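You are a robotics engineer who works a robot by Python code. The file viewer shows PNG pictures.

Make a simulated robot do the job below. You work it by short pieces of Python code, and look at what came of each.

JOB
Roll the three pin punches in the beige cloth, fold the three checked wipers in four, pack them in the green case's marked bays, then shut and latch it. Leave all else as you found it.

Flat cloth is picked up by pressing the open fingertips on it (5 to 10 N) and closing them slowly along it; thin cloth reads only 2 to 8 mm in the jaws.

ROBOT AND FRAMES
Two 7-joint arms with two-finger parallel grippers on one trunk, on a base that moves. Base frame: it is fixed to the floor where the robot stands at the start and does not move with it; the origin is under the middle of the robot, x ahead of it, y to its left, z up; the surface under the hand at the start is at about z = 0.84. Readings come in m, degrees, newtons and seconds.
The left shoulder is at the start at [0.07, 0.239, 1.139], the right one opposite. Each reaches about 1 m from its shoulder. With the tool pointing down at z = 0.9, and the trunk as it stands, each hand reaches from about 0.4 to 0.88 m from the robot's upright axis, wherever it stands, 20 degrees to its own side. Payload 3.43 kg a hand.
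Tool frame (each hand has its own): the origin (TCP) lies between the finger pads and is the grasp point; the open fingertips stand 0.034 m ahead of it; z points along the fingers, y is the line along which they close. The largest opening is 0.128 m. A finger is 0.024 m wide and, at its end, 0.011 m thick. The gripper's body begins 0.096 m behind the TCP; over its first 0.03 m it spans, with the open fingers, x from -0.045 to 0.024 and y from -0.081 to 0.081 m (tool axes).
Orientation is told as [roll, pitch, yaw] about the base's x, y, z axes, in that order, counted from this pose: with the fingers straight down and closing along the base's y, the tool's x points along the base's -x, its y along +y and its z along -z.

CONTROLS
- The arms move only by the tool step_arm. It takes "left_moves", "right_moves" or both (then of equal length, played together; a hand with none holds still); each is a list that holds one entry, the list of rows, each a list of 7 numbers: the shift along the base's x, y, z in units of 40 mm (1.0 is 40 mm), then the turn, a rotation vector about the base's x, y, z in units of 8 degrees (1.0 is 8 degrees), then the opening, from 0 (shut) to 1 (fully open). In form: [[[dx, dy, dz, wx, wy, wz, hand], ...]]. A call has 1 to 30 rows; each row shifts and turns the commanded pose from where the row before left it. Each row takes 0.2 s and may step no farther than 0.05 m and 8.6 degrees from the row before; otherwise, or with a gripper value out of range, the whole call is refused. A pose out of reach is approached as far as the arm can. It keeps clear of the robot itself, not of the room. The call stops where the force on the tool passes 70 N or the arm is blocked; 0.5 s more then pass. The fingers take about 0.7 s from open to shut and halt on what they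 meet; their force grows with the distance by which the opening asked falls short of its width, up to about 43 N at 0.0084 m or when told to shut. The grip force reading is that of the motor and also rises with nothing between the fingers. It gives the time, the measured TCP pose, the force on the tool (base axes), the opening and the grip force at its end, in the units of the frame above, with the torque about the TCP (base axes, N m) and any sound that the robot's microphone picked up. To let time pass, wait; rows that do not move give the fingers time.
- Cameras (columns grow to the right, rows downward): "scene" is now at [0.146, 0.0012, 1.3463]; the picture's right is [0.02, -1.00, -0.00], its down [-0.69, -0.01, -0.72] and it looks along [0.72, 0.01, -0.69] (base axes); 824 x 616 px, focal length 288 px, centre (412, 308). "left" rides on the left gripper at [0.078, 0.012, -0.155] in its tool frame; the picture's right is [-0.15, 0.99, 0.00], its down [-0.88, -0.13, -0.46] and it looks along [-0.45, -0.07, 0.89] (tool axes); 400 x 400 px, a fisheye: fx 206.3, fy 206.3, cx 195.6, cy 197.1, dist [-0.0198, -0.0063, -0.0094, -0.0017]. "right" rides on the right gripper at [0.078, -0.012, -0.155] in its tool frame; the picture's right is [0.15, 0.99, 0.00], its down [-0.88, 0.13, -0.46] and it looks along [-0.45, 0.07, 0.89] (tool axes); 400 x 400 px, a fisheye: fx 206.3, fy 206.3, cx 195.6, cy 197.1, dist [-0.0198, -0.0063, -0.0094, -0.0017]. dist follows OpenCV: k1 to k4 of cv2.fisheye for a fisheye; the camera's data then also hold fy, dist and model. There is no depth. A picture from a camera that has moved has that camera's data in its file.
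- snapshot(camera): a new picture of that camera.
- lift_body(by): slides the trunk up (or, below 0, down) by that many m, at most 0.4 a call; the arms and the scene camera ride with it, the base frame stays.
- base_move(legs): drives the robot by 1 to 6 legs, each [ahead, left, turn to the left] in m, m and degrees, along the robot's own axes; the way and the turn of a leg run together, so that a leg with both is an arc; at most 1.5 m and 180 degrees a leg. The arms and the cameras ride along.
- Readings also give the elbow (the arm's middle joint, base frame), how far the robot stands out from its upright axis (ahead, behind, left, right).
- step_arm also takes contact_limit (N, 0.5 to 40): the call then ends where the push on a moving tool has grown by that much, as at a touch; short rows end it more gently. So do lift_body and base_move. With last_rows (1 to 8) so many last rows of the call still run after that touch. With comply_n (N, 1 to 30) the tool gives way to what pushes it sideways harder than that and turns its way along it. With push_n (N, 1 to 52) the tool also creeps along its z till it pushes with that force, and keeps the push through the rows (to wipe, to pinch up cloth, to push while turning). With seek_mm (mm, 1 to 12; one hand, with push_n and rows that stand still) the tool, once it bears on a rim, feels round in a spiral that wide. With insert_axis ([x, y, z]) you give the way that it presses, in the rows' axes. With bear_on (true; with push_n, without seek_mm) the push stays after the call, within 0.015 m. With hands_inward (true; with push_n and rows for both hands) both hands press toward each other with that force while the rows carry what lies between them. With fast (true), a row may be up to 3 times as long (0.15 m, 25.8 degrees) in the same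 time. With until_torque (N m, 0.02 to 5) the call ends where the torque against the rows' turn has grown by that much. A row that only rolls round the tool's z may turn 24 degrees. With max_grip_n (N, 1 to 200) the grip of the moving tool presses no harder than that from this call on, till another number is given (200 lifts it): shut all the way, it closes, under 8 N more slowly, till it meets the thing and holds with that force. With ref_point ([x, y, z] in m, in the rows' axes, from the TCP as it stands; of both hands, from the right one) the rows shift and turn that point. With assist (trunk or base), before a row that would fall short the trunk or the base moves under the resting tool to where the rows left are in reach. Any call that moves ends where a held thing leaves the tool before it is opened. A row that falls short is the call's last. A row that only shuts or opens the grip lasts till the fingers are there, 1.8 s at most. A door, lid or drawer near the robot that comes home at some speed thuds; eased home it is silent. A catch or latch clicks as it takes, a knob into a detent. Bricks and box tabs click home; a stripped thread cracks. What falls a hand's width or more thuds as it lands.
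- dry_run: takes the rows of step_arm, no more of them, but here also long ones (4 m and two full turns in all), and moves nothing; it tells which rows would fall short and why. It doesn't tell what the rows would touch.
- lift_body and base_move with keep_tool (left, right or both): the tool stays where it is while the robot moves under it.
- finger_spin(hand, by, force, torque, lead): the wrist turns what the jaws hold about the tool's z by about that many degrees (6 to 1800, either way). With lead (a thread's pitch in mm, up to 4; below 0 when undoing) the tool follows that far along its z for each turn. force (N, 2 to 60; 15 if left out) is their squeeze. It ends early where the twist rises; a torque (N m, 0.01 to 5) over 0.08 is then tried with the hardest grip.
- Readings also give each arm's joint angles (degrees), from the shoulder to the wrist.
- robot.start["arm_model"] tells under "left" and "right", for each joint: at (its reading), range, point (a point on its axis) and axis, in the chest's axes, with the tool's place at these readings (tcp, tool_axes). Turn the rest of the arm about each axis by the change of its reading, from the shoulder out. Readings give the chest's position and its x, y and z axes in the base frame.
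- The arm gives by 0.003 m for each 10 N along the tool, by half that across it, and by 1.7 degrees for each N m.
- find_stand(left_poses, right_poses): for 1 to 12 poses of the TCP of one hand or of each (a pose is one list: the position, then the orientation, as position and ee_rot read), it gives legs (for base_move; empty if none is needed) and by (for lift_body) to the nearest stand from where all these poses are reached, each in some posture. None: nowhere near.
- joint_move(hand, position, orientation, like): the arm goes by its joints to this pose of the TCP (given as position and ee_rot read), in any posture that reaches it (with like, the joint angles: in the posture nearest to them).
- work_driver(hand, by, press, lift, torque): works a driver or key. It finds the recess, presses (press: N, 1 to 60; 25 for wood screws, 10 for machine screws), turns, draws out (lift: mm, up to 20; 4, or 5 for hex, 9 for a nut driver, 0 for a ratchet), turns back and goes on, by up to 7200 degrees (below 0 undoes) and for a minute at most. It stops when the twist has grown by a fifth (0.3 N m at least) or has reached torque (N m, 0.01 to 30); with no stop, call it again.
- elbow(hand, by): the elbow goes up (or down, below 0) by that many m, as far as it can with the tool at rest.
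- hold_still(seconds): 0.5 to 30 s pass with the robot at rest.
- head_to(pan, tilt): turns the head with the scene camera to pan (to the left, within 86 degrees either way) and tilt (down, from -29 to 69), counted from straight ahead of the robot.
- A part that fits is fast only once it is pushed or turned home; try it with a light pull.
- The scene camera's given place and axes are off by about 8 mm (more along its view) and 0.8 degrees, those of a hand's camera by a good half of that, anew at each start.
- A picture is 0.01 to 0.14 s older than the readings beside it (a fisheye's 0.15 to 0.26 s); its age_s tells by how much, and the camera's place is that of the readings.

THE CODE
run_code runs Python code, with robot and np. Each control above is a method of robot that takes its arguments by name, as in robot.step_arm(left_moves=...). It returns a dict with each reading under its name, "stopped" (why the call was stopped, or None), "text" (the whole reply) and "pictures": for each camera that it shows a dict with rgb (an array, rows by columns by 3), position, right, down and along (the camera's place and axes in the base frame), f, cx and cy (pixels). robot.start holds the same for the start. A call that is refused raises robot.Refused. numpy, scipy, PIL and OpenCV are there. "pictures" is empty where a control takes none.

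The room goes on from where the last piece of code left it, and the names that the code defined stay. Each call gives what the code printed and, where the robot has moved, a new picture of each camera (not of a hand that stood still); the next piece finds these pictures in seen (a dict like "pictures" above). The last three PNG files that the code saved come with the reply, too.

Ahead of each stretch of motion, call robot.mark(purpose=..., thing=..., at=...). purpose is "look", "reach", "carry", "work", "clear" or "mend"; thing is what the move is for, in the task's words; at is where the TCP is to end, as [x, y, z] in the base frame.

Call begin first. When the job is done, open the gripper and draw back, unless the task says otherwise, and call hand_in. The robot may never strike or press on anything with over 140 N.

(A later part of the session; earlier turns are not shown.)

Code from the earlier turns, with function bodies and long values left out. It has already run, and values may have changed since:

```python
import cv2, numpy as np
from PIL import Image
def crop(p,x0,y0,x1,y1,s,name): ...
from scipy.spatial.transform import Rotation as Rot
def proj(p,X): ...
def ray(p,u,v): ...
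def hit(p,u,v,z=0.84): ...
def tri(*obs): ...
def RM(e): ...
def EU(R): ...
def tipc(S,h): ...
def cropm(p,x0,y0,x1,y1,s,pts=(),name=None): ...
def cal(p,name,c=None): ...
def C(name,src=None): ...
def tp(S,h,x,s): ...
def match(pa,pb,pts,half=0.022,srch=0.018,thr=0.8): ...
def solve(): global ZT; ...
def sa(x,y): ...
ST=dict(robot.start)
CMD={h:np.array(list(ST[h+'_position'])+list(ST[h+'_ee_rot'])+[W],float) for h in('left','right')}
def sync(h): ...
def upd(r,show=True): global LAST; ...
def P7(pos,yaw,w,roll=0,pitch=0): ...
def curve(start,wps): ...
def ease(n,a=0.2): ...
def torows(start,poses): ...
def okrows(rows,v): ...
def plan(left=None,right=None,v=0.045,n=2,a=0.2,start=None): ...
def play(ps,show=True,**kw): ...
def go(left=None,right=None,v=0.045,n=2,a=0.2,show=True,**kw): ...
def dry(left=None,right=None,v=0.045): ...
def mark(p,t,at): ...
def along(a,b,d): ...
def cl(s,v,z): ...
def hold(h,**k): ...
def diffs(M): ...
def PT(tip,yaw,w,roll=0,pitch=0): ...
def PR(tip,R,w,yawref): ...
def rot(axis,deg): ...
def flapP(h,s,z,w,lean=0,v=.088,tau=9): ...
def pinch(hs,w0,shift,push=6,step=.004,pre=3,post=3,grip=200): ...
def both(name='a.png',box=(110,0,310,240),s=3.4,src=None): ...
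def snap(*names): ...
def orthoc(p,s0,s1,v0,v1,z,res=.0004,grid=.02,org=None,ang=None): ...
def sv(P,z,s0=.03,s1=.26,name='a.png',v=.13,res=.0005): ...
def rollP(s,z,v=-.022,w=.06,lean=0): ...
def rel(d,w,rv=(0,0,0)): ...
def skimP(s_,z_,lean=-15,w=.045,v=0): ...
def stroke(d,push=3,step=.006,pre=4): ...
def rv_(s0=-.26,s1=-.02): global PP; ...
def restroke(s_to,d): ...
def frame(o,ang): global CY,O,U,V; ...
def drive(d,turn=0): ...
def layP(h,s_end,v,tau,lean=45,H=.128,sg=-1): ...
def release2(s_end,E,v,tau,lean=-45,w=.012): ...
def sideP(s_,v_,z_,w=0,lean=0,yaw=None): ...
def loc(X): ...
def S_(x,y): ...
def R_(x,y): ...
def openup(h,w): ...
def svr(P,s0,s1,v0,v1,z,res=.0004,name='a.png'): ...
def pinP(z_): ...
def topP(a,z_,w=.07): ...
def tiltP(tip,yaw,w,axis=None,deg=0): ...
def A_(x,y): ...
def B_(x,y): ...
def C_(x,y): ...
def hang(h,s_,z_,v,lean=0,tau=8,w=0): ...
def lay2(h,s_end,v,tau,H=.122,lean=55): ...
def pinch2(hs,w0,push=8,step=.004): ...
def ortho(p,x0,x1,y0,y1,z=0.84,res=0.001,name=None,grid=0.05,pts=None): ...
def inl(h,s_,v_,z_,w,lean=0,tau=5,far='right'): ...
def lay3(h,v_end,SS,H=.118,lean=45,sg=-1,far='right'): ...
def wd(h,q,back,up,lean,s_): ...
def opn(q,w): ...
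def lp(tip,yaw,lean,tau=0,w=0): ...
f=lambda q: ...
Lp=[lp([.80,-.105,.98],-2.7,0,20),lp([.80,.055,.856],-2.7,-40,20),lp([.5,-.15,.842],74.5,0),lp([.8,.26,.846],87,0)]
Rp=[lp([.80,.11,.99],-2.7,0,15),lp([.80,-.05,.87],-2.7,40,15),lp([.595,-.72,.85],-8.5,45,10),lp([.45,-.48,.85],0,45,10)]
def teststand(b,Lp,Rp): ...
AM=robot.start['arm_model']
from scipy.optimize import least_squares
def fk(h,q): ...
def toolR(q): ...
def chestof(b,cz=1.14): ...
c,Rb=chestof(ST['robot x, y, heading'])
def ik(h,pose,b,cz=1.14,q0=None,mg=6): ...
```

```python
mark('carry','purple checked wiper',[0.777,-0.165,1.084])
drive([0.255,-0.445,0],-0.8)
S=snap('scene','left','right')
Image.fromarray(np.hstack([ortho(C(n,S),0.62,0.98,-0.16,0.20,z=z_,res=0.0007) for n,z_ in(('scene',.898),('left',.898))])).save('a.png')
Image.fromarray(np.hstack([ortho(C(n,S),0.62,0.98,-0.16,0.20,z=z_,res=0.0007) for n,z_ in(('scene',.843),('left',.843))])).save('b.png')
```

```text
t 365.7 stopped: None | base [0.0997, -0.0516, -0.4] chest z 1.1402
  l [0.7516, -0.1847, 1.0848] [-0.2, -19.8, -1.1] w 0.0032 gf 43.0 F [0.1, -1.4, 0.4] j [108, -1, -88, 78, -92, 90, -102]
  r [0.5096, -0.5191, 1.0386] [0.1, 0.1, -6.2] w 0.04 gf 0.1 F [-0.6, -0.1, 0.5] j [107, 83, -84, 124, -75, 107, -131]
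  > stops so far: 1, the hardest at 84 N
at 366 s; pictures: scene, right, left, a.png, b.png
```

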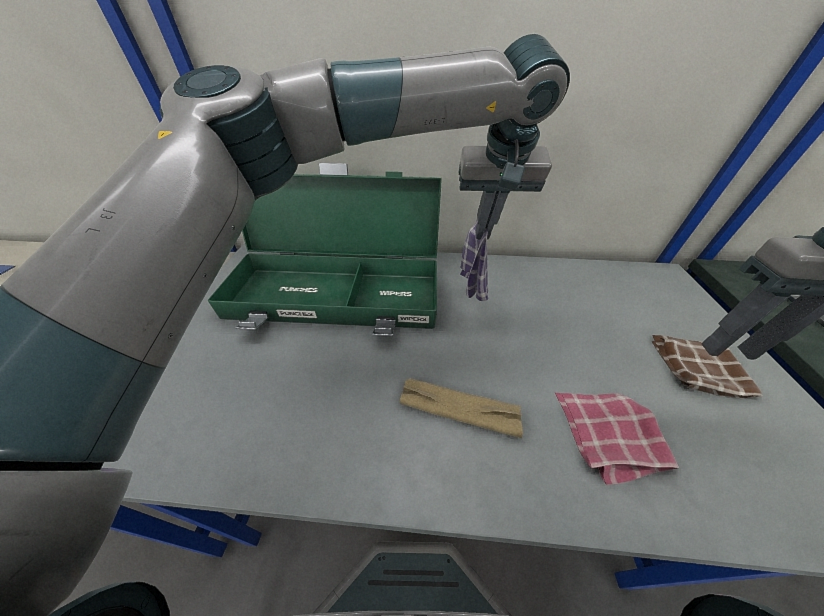

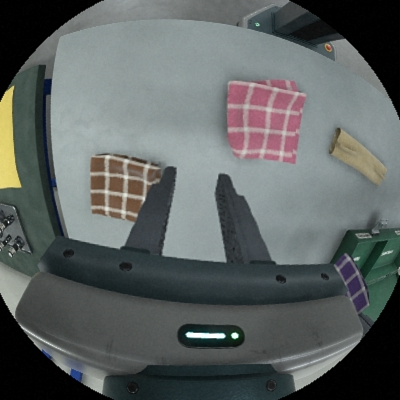

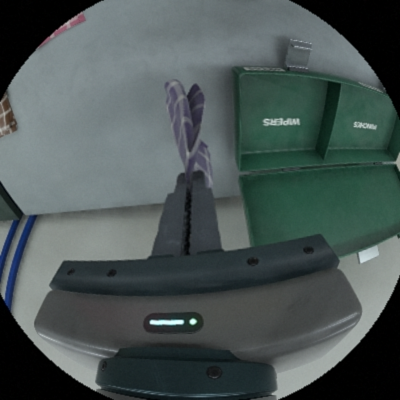

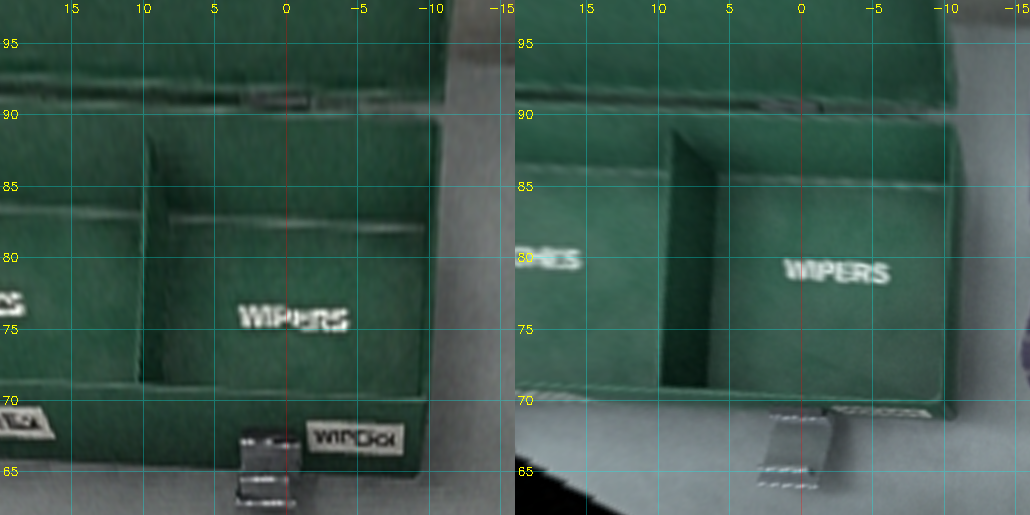

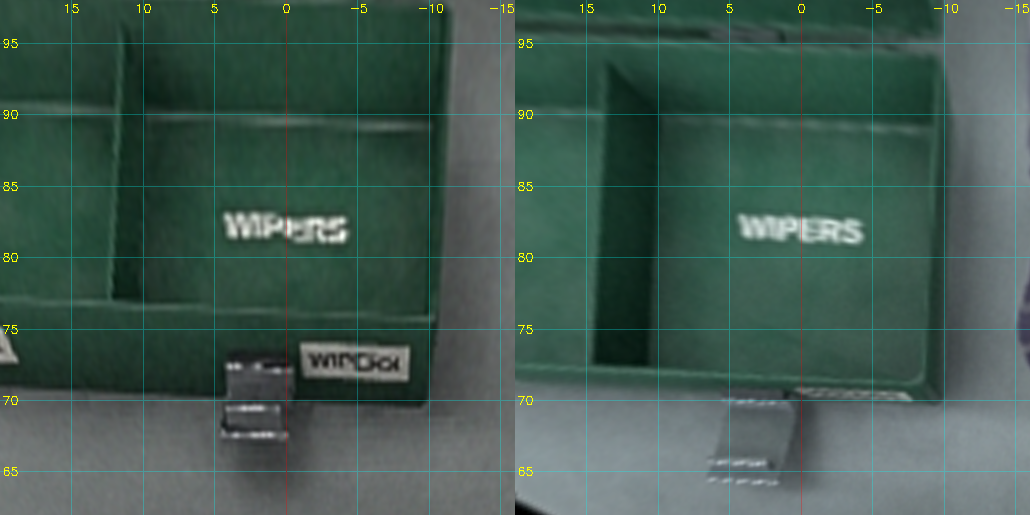

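```python
frame((0.80,0.0),-2.5);FL=.843
prof=[(-.10,.165,2),(-.06,.143,6),(-.026,.113,13),(0,.078,22),(.024,.038,30),(.04,.0145,33)]
Lw=[inl('left',0,v_,FL+h_,0,-l_,20) for v_,h_,l_ in prof]
d=dry(Lw+[inl('left',0,.05,FL+.04,.014,-33,20),inl('left',0,.055,FL+.10,.03,-20,15)])
if 'every row' in d['text']:
    mark('carry','purple checked wiper',Lw[-1])
    go(Lw,v=.022)
S=snap('left','scene');both('a.png',(40,0,360,320),2.5,S);cropm(S['scene'],300,210,480,350,5,name='b.png');
```

```text
every row is in reach
t 372.4 stopped: None | base [0.0999, -0.0517, -0.4] chest z 1.1402
  l [0.7916, 0.0558, 0.8853] [-35.0, -16.9, 8.9] w 0.0036 gf 43.2 F [0.2, -1.9, 2.5] j [78, 42, -84, 101, -98, 52, -119]
  r [0.5105, -0.5211, 1.0371] [0.2, 0.1, -6.3] w 0.04 gf 0.1 F [-0.1, 0.0, 0.1] j [107, 83, -84, 123, -76, 107, -131]
  > left joints allow a turn about the tool's z of: [50.0, -290.0]
  > stops so far: 1, the hardest at 84 N
at 372 s; pictures: scene, left, a.png, b.png
```

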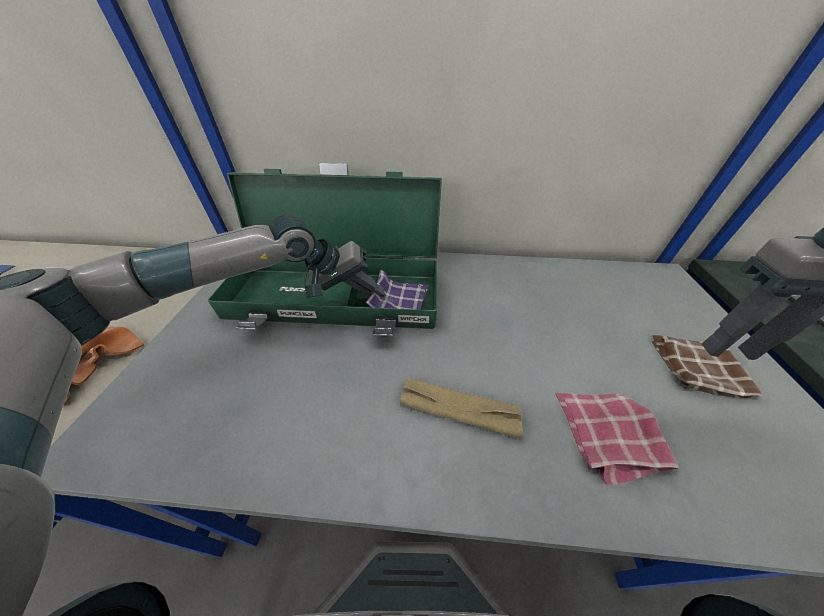

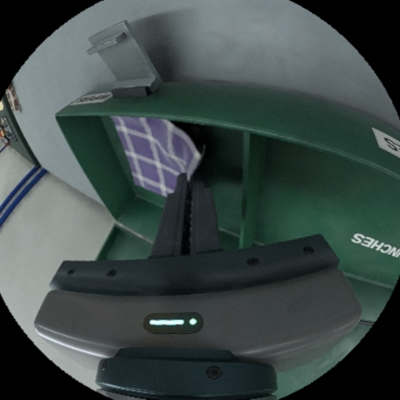

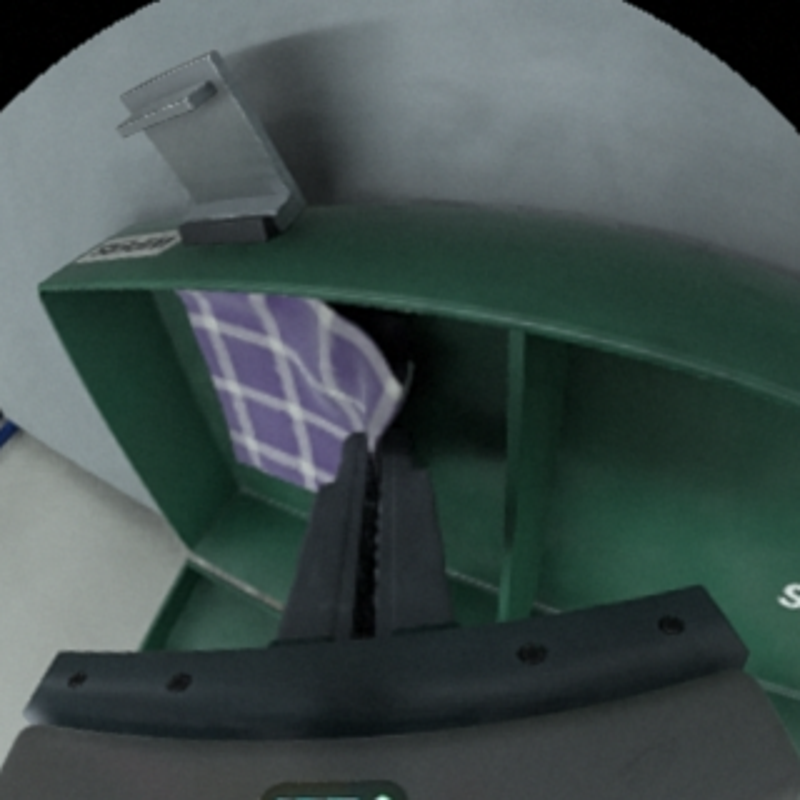

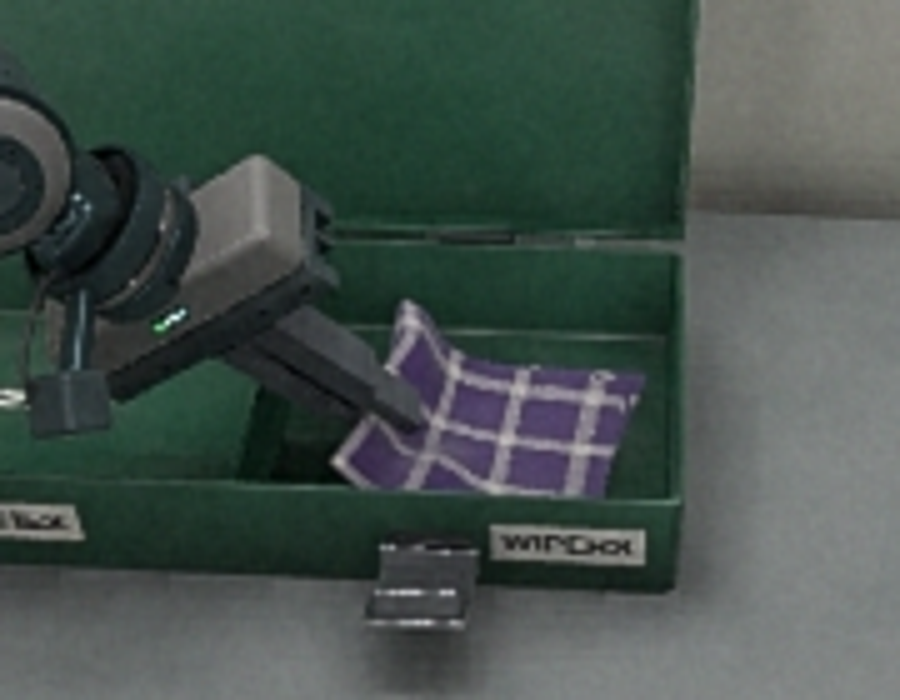

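```python
mark('clear','purple checked wiper',[0.70,0.06,1.04])
go(left=[openup('left',.014)],n=3,a=0,show=False)
go(left=[inl('left',0,.049,FL+.04,.014,-33,20),inl('left',-.004,.062,FL+.085,.02,-24,17),P7([0.735,0.07,1.035],8,.05,-6,-8)])
S=snap('left','scene','right');both('a.png',(40,0,360,320),2.0,S);cropm(S['scene'],300,210,480,350,5,name='b.png');
Image.fromarray(np.hstack([ortho(C(n,S),0.33,0.58,-0.53,-0.28,z=.853,res=0.0005) for n in('scene','right')])).save('c.png')
```

```text
t 376.0 stopped: None | base [0.0999, -0.0517, -0.4] chest z 1.1392
  l [0.7362, 0.0671, 1.0338] [-5.8, -7.9, 8.1] w 0.05 gf 0.0 F [0.2, -0.4, -0.8] j [102, 32, -88, 100, -85, 89, -104]
  r [0.5107, -0.5211, 1.0371] [0.2, 0.2, -6.3] w 0.04 gf 0.1 F [-0.2, 0.5, 0.1] j [107, 83, -84, 123, -75, 107, -131]
  > left joints allow a turn about the tool's z of: [60.0, -280.0]
  > stops so far: 1, the hardest at 84 N
  ! left off by [ 0.0012 -0.0029 -0.0012] 0.3
at 376 s; pictures: scene, left, a.png, b.png, c.png
```

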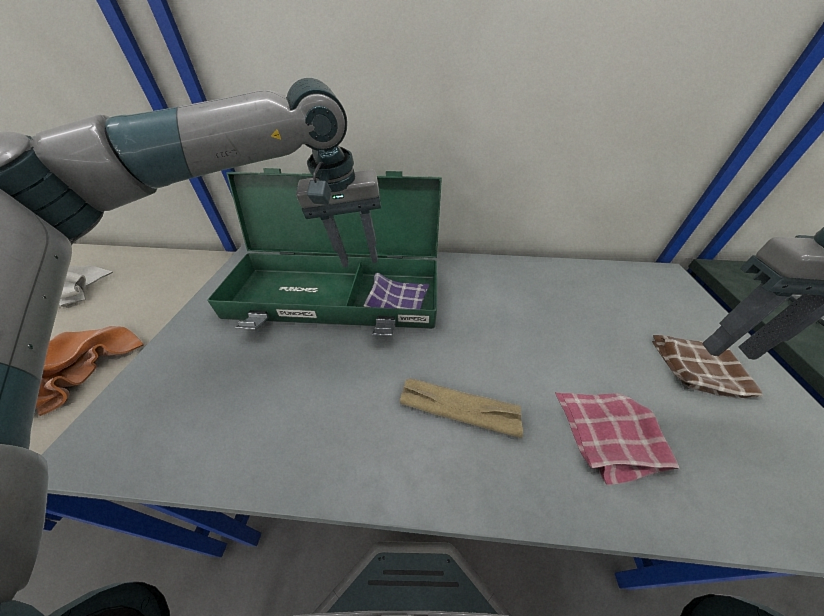

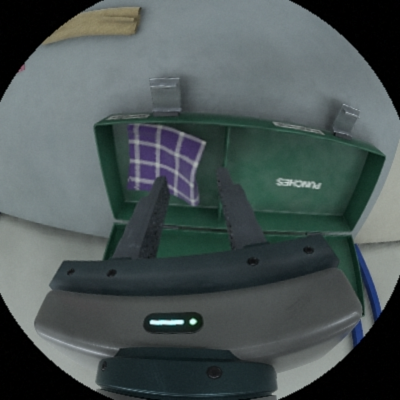

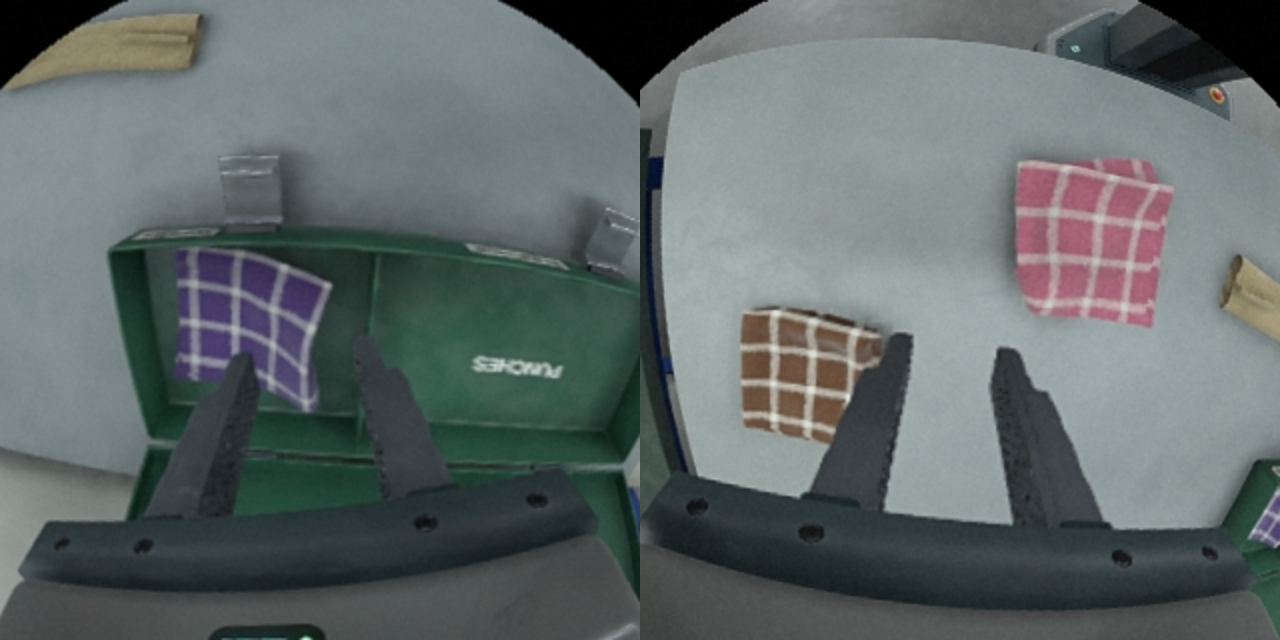

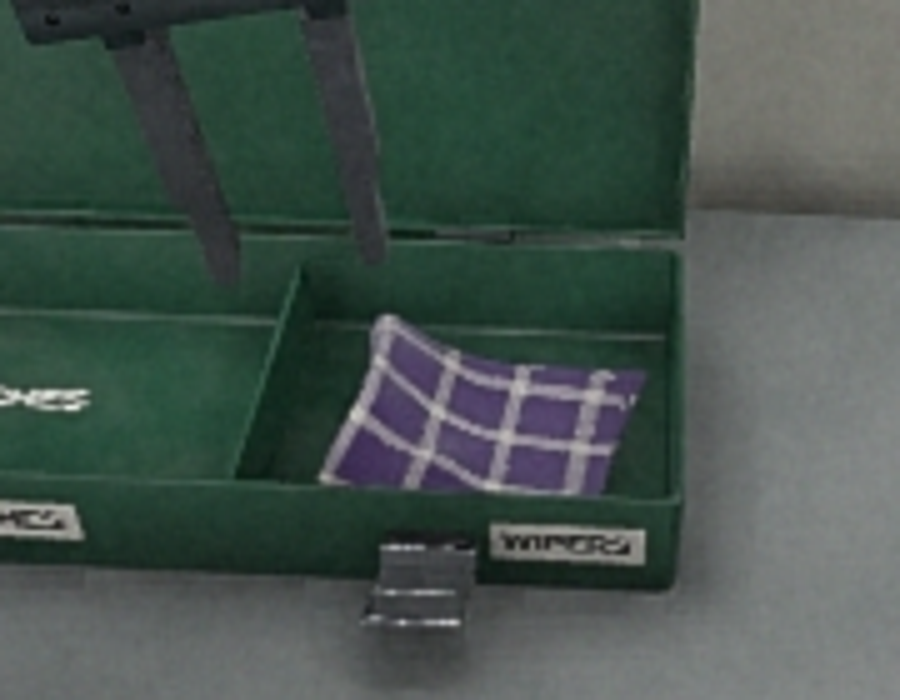

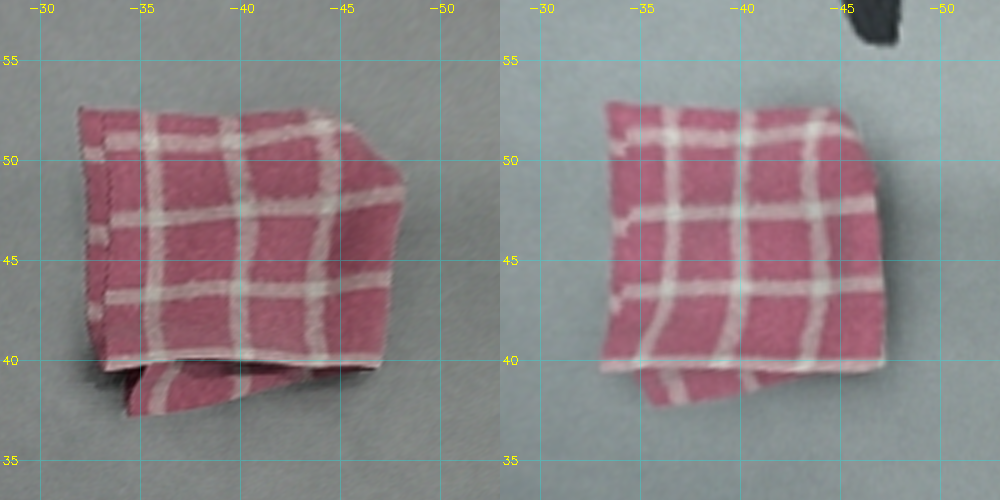

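```python
cs,cr=C('scene',S),C('right',S)
def tri2(pa,A,pb,B,z):
    ua=proj(pa,np.array(list(A)+[z]));ub=proj(pb,np.array(list(B)+[z]))
    out=[]
    for zz in np.arange(.835,.92,.0005):
        a=hit(pa,*ua,zz);b=hit(pb,*ub,zz);out.append((np.linalg.norm(a-b),zz,(a+b)/2))
    e,zz,p=min(out,key=lambda t:t[0]);return np.round(p,4),round(e,4)
for A,B in(((.398,-.470),(.398,-.472)),((.441,-.476),(.437,-.472)),((.486,-.482),(.479,-.468)),((.438,-.439),(.438,-.440)),((.479,-.445),(.476,-.436)),((.517,-.442),(.517,-.438)),((.438,-.402),(.436,-.401)),((.527,-.32),(.529,-.334)),((.373,-.345),(.377,-.357))):
    try: print(tri2(cs,A,cr,B,.853))
    except Exception as e: print(e);break
cropm(S['scene'],545,380,690,495,6,name='a.png');cropm(S['right'],175,65,285,175,7,name='b.png');
```

```text
(array([ 0.3982, -0.4715,  0.8515]), np.float64(0.0008))
(array([ 0.438 , -0.4724,  0.8575]), np.float64(0.0023))
(array([ 0.478 , -0.4701,  0.867 ]), np.float64(0.002))
(array([ 0.4382, -0.4398,  0.852 ]), np.float64(0.0004))
(array([ 0.4749, -0.4382,  0.8615]), np.float64(0.0))
(array([ 0.5156, -0.4391,  0.8565]), np.float64(0.0011))
(array([ 0.4367, -0.4012,  0.8545]), np.float64(0.0015))
(array([ 0.5332, -0.3269,  0.841 ]), np.float64(0.0017))
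(array([ 0.3756, -0.3515,  0.8425]), np.float64(0.0008))
at 376 s; pictures: a.png, b.png
```

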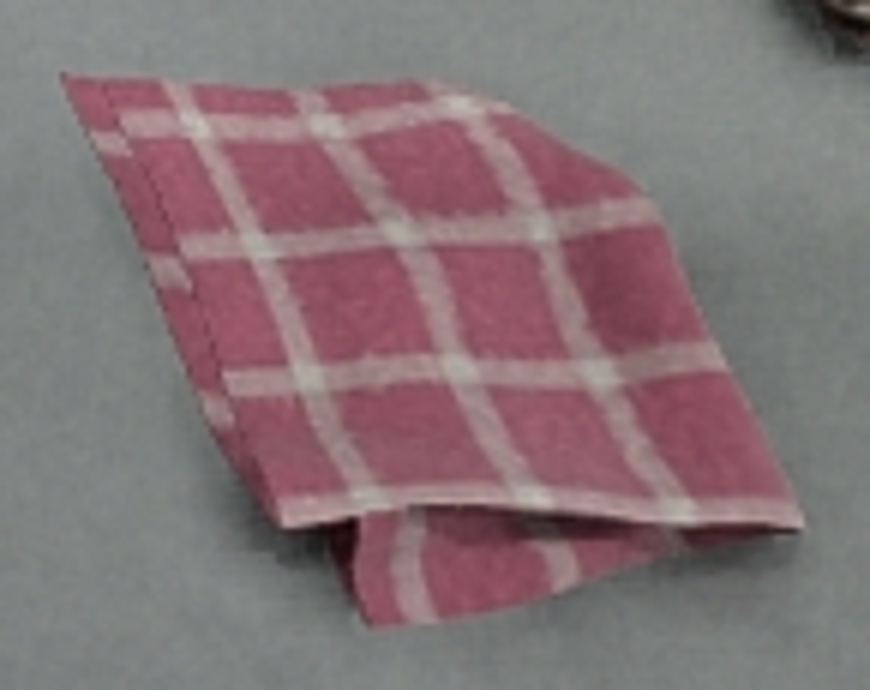

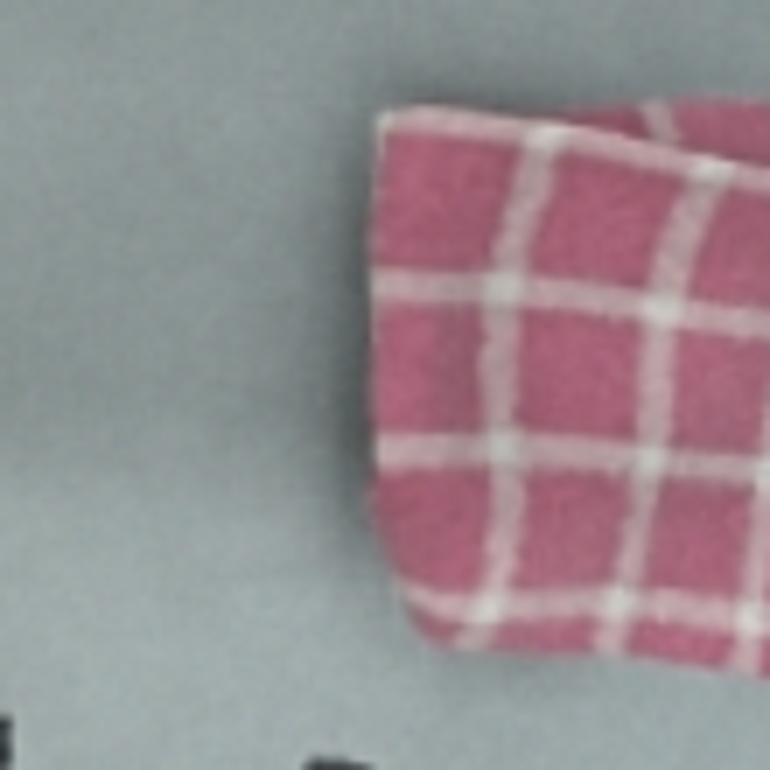

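```python
frame((0.46,-0.471),0);TR=10
def rp(v_,z_,lean,w=0,s_=0,tau=None): return inl('right',s_,v_,z_,w,lean,TR if tau is None else tau,'left')
g=rp(.018,.8545,48)
Rw=[opn(rp(-.05,.92,32),.036),opn(rp(-.035,.865,47),.036),opn(rp(-.018,.8552,48),.036)]
d=dry(right=Rw+[opn(g,.036),g])
if 'every row' in d['text']:
    mark('reach','pink checked wiper',g)
    go(right=Rw,a=.3)
    S=snap('right','scene');cropm(S['right'],110,60,330,280,4,name='a.png');cropm(S['scene'],545,370,760,520,4,name='b.png');
```

```text
every row is in reach
t 378.8 stopped: None | base [0.0999, -0.0517, -0.4] chest z 1.1405
  l [0.7361, 0.0673, 1.0339] [-5.8, -7.9, 8.1] w 0.05 gf 0.2 F [-0.1, -0.2, 0.2] j [102, 32, -88, 100, -84, 89, -104]
  r [0.4554, -0.5034, 0.8899] [48.5, -6.5, -7.5] w 0.0367 gf 0.1 F [-3.4, -0.4, -3.8] j [127, 112, -129, 117, -57, 74, -172]
  > right joints allow a turn about the tool's z of: [360.0, 0.0]
  > stops so far: 1, the hardest at 84 N
at 379 s; pictures: scene, right, a.png, b.png
```

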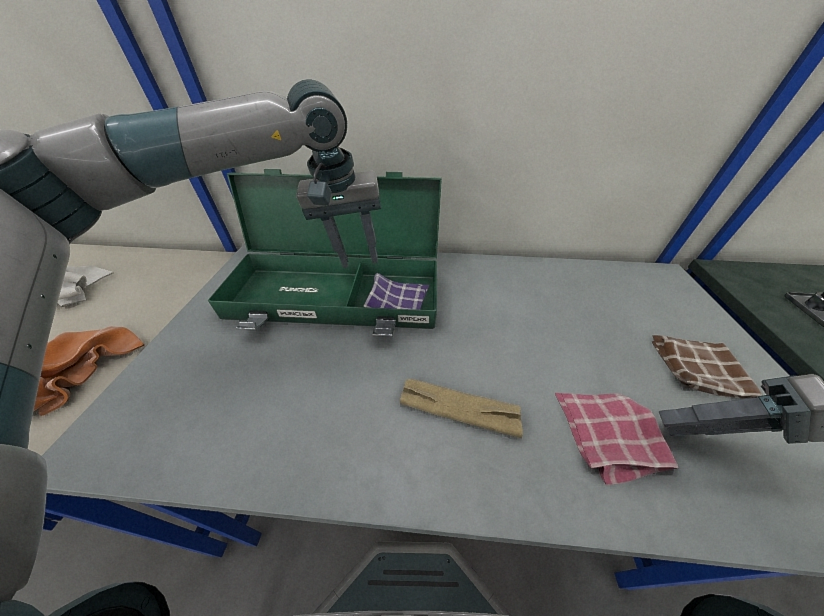

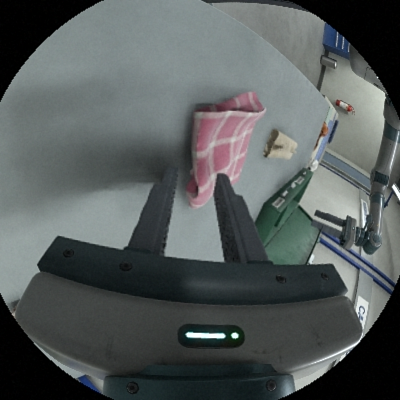

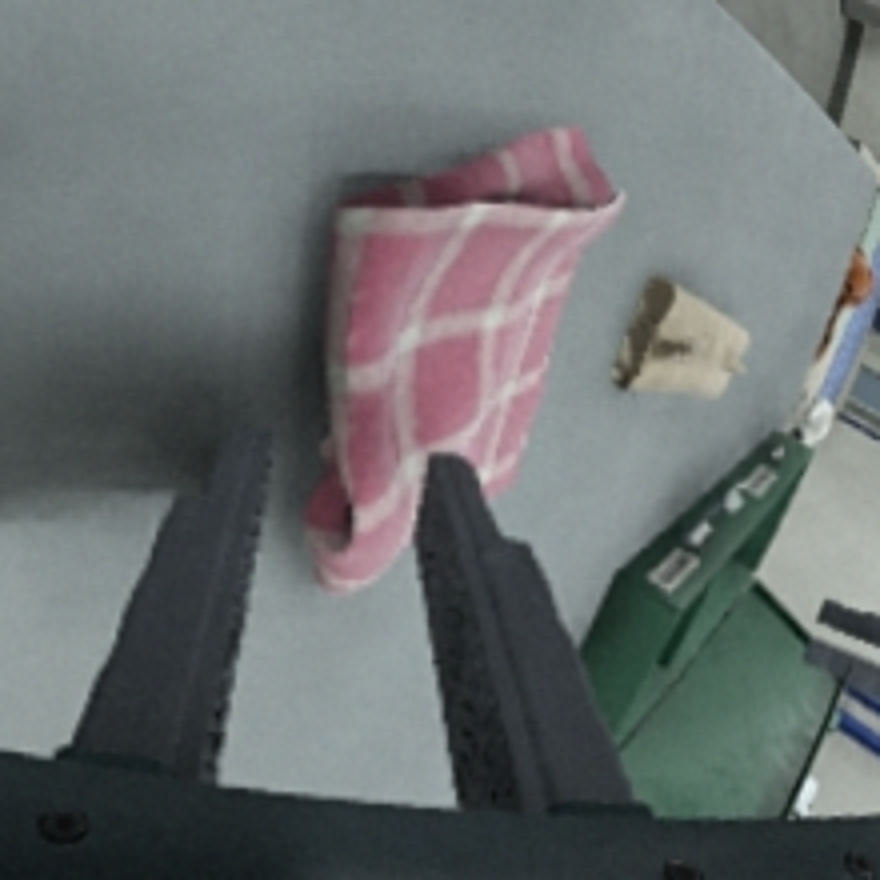

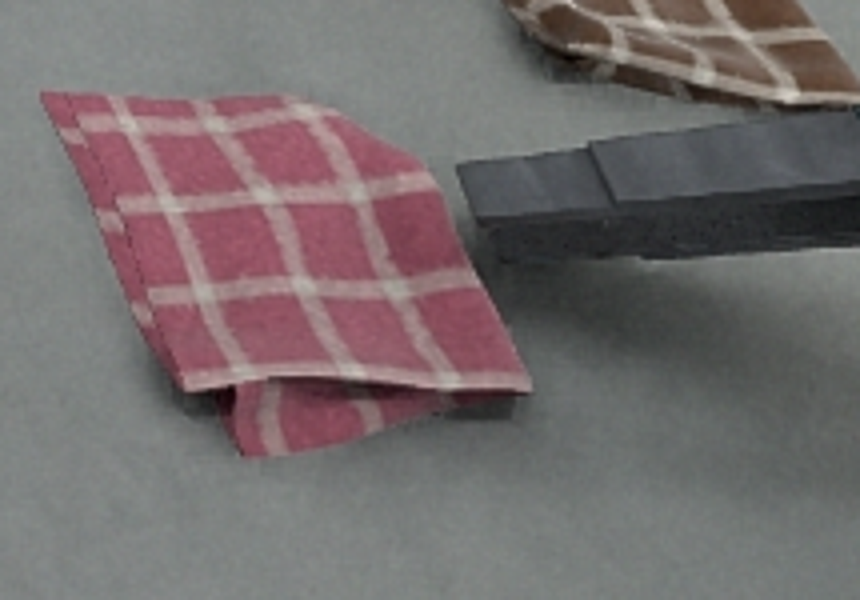

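```python
g=rp(.017,.8525,48)
go(right=[opn(rp(-.005,.8525,48),.036),opn(g,.036)],v=.01,n=5,a=.2,show=False)
S1=snap('right','scene')
go(right=[g],n=6,a=0,show=False);go(right=[g],n=1,a=0)
S=snap('right','scene')
Image.fromarray(np.hstack([cropm(s_['right'],110,60,330,280,3) for s_ in(S1,S)])).save('a.png');Image.fromarray(np.hstack([cropm(s_['scene'],535,370,720,510,3.6) for s_ in(S1,S)])).save('b.png')
```

```text
t 382.1 stopped: None | base [0.0999, -0.0517, -0.4] chest z 1.1402
  l [0.7361, 0.0674, 1.0339] [-5.8, -7.9, 8.1] w 0.05 gf 0.1 F [0.3, -0.7, -0.2] j [102, 32, -88, 100, -84, 89, -104]
  r [0.4546, -0.4794, 0.875] [49.1, -6.9, -7.5] w 0.0083 gf 15.4 F [-3.3, 2.5, 1.1] j [127, 111, -133, 120, -59, 69, -172]
  > right joints allow a turn about the tool's z of: [360.0, 0.0]
  > stops so far: 1, the hardest at 84 N
at 382 s; pictures: scene, right, a.png, b.png
```

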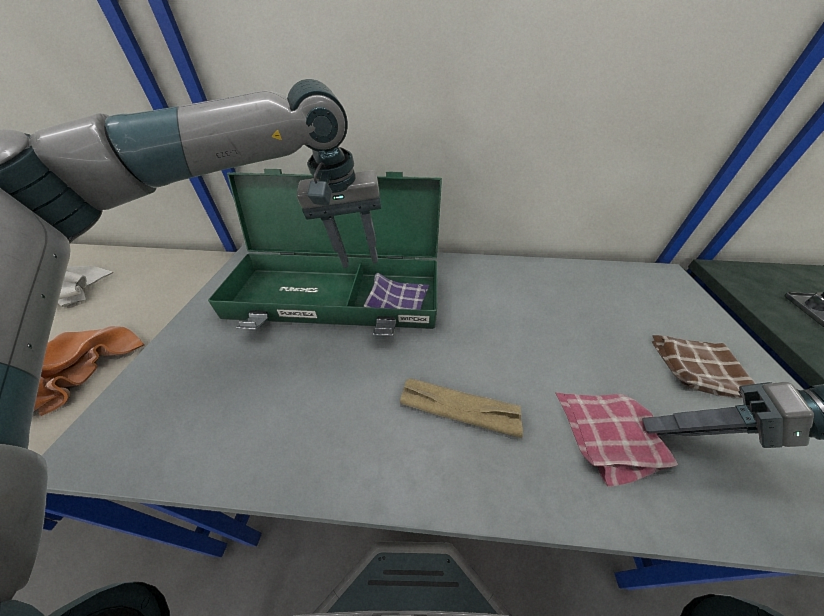

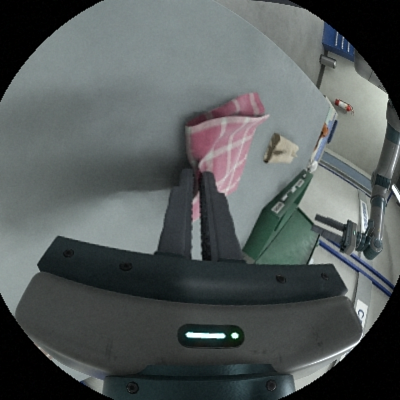

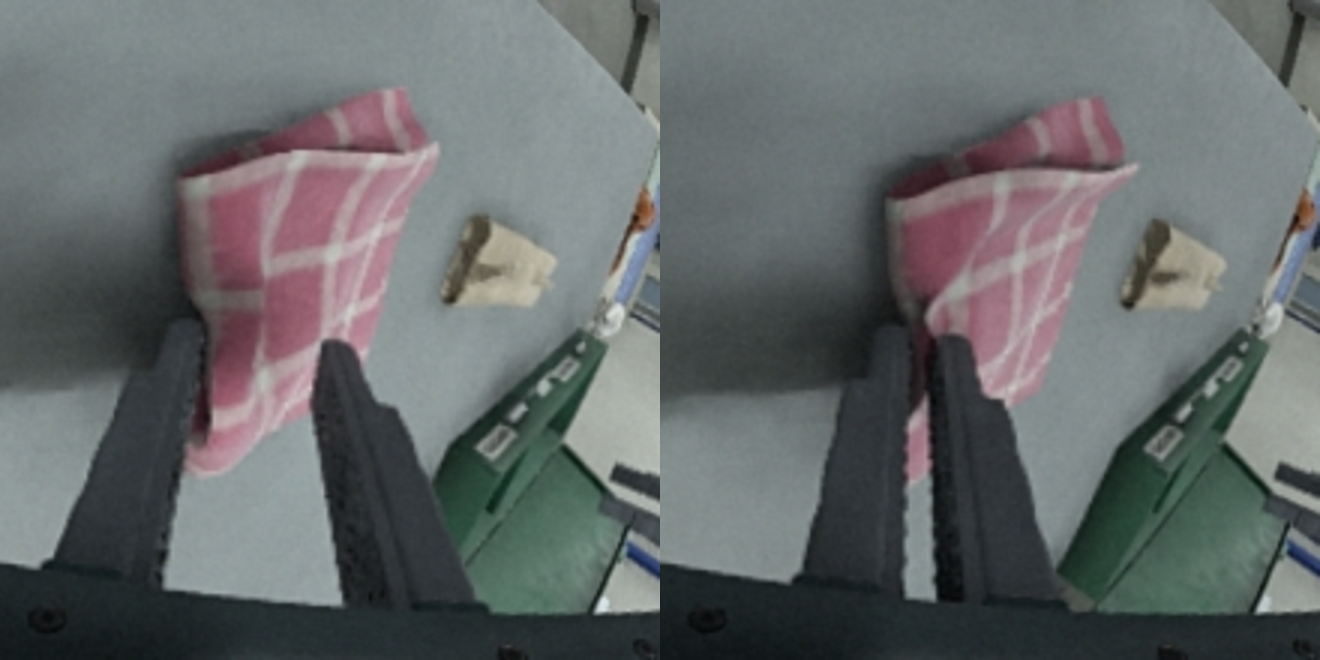

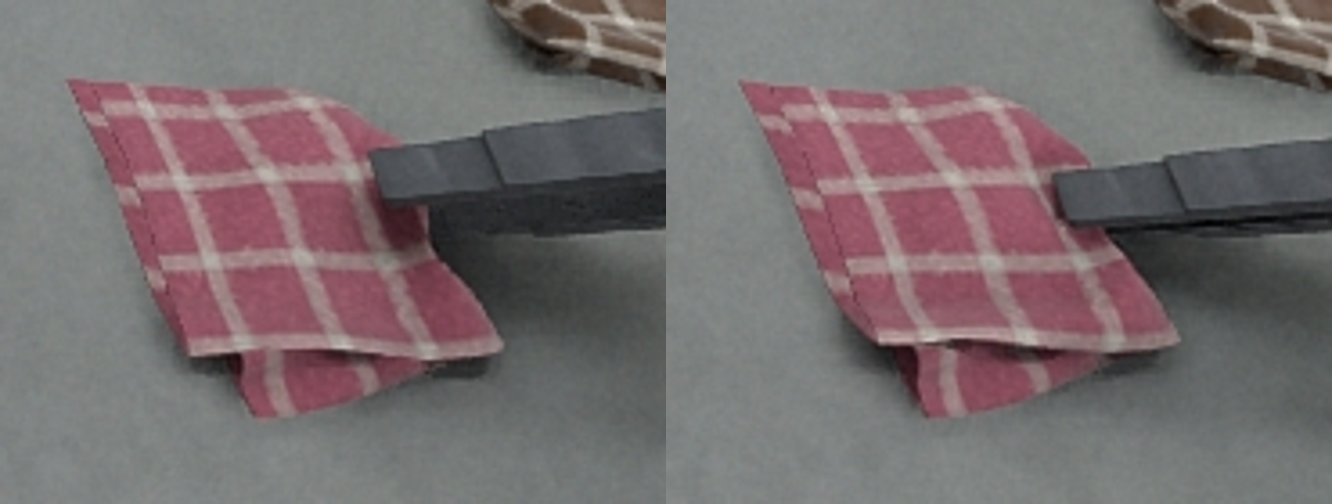

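```python
Rw=[rp(.034,.872,43),rp(.068,.915,26),rp(.098,.972,9),rp(.15,1.03,0,s_=.05,tau=12)]
Lw=[P7([0.64,0.18,1.04],35,.06),P7([0.53,0.26,1.03],65,.075)]
d=dry(Lw,Rw)
if 'every row' in d['text']:
    mark('carry','pink checked wiper',[0.79,-0.055,0.895])
    go(Lw,Rw,v=.03)
S=snap('right','scene');cropm(S['right'],90,20,330,260,3.5,name='a.png');cropm(S['scene'],500,200,760,460,3.5,name='b.png');
```

```text
right hand would fall short: row 5, 6 (row 5: joint 4 at its end (1 is at the shoulder); short by 0.032 m and 8.0 degrees; another posture of the arm reaches the last pose; with assist the robot looks for a place from which the rows are in reach)
at 382 s; pictures: scene, a.png, b.png
```

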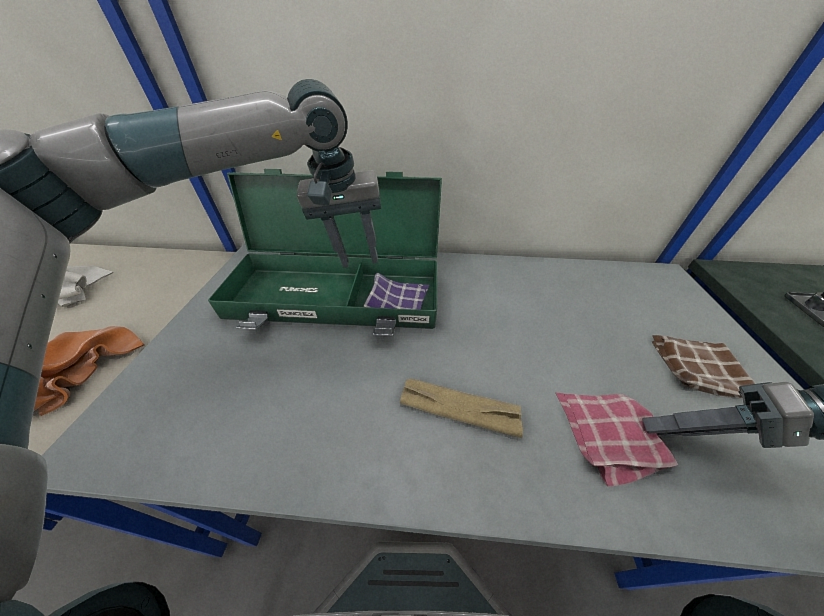

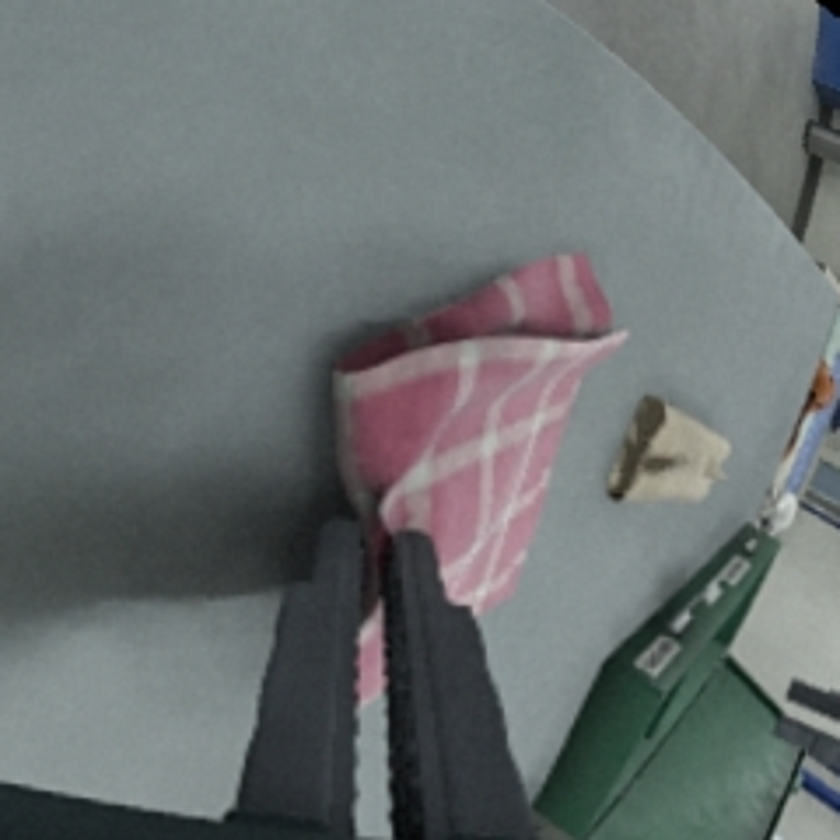

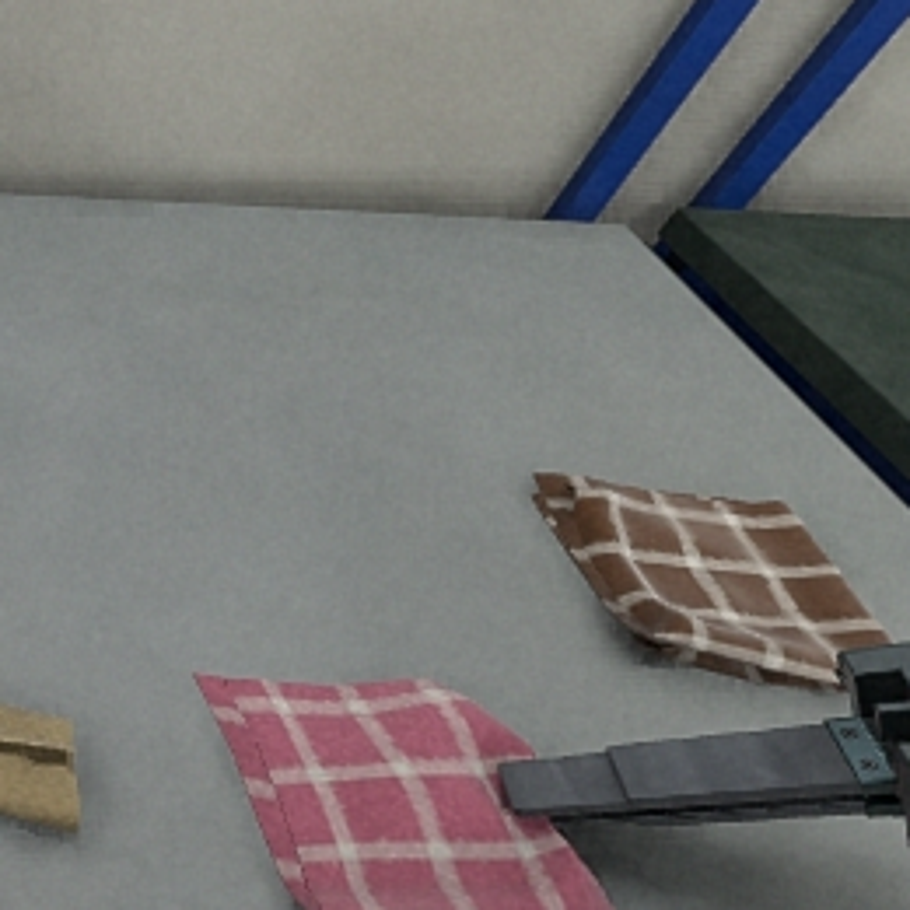

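```python
Rw=[rp(.032,.874,44,tau=9),rp(.058,.92,32,s_=.012,tau=6),rp(.082,.98,17,s_=.055,tau=4),rp(.15,1.04,3,s_=.16,tau=8)]
d=dry(Lw,Rw)
if 'every row' in d['text']:
    mark('carry','pink checked wiper',[0.79,-0.055,0.895])
    go(Lw,Rw,v=.03)
    S=snap('right','scene');cropm(S['right'],90,20,330,260,3.5,name='a.png');cropm(S['scene'],450,130,710,390,3.5,name='b.png');
```

```text
every row is in reach
t 385.3 stopped: None | base [0.0999, -0.0517, -0.4] chest z 1.1402
  l [0.5308, 0.2583, 1.0294] [0.1, 0.0, 65.1] w 0.0749 gf 0.1 F [-0.1, -0.6, -0.3] j [111, 64, -92, 132, -72, 97, -46]
  r [0.6166, -0.3231, 1.073] [3.3, -8.2, -0.5] w 0.0083 gf 15.5 F [0.0, 0.4, -0.3] j [131, 53, -115, 121, -71, 79, -118]
  > left joints allow a turn about the tool's z of: [130.0, -220.0]
  > right joints allow a turn about the tool's z of: [300.0, -50.0]
  > stops so far: 1, the hardest at 84 N
at 385 s; pictures: scene, right, left, a.png, b.png
```

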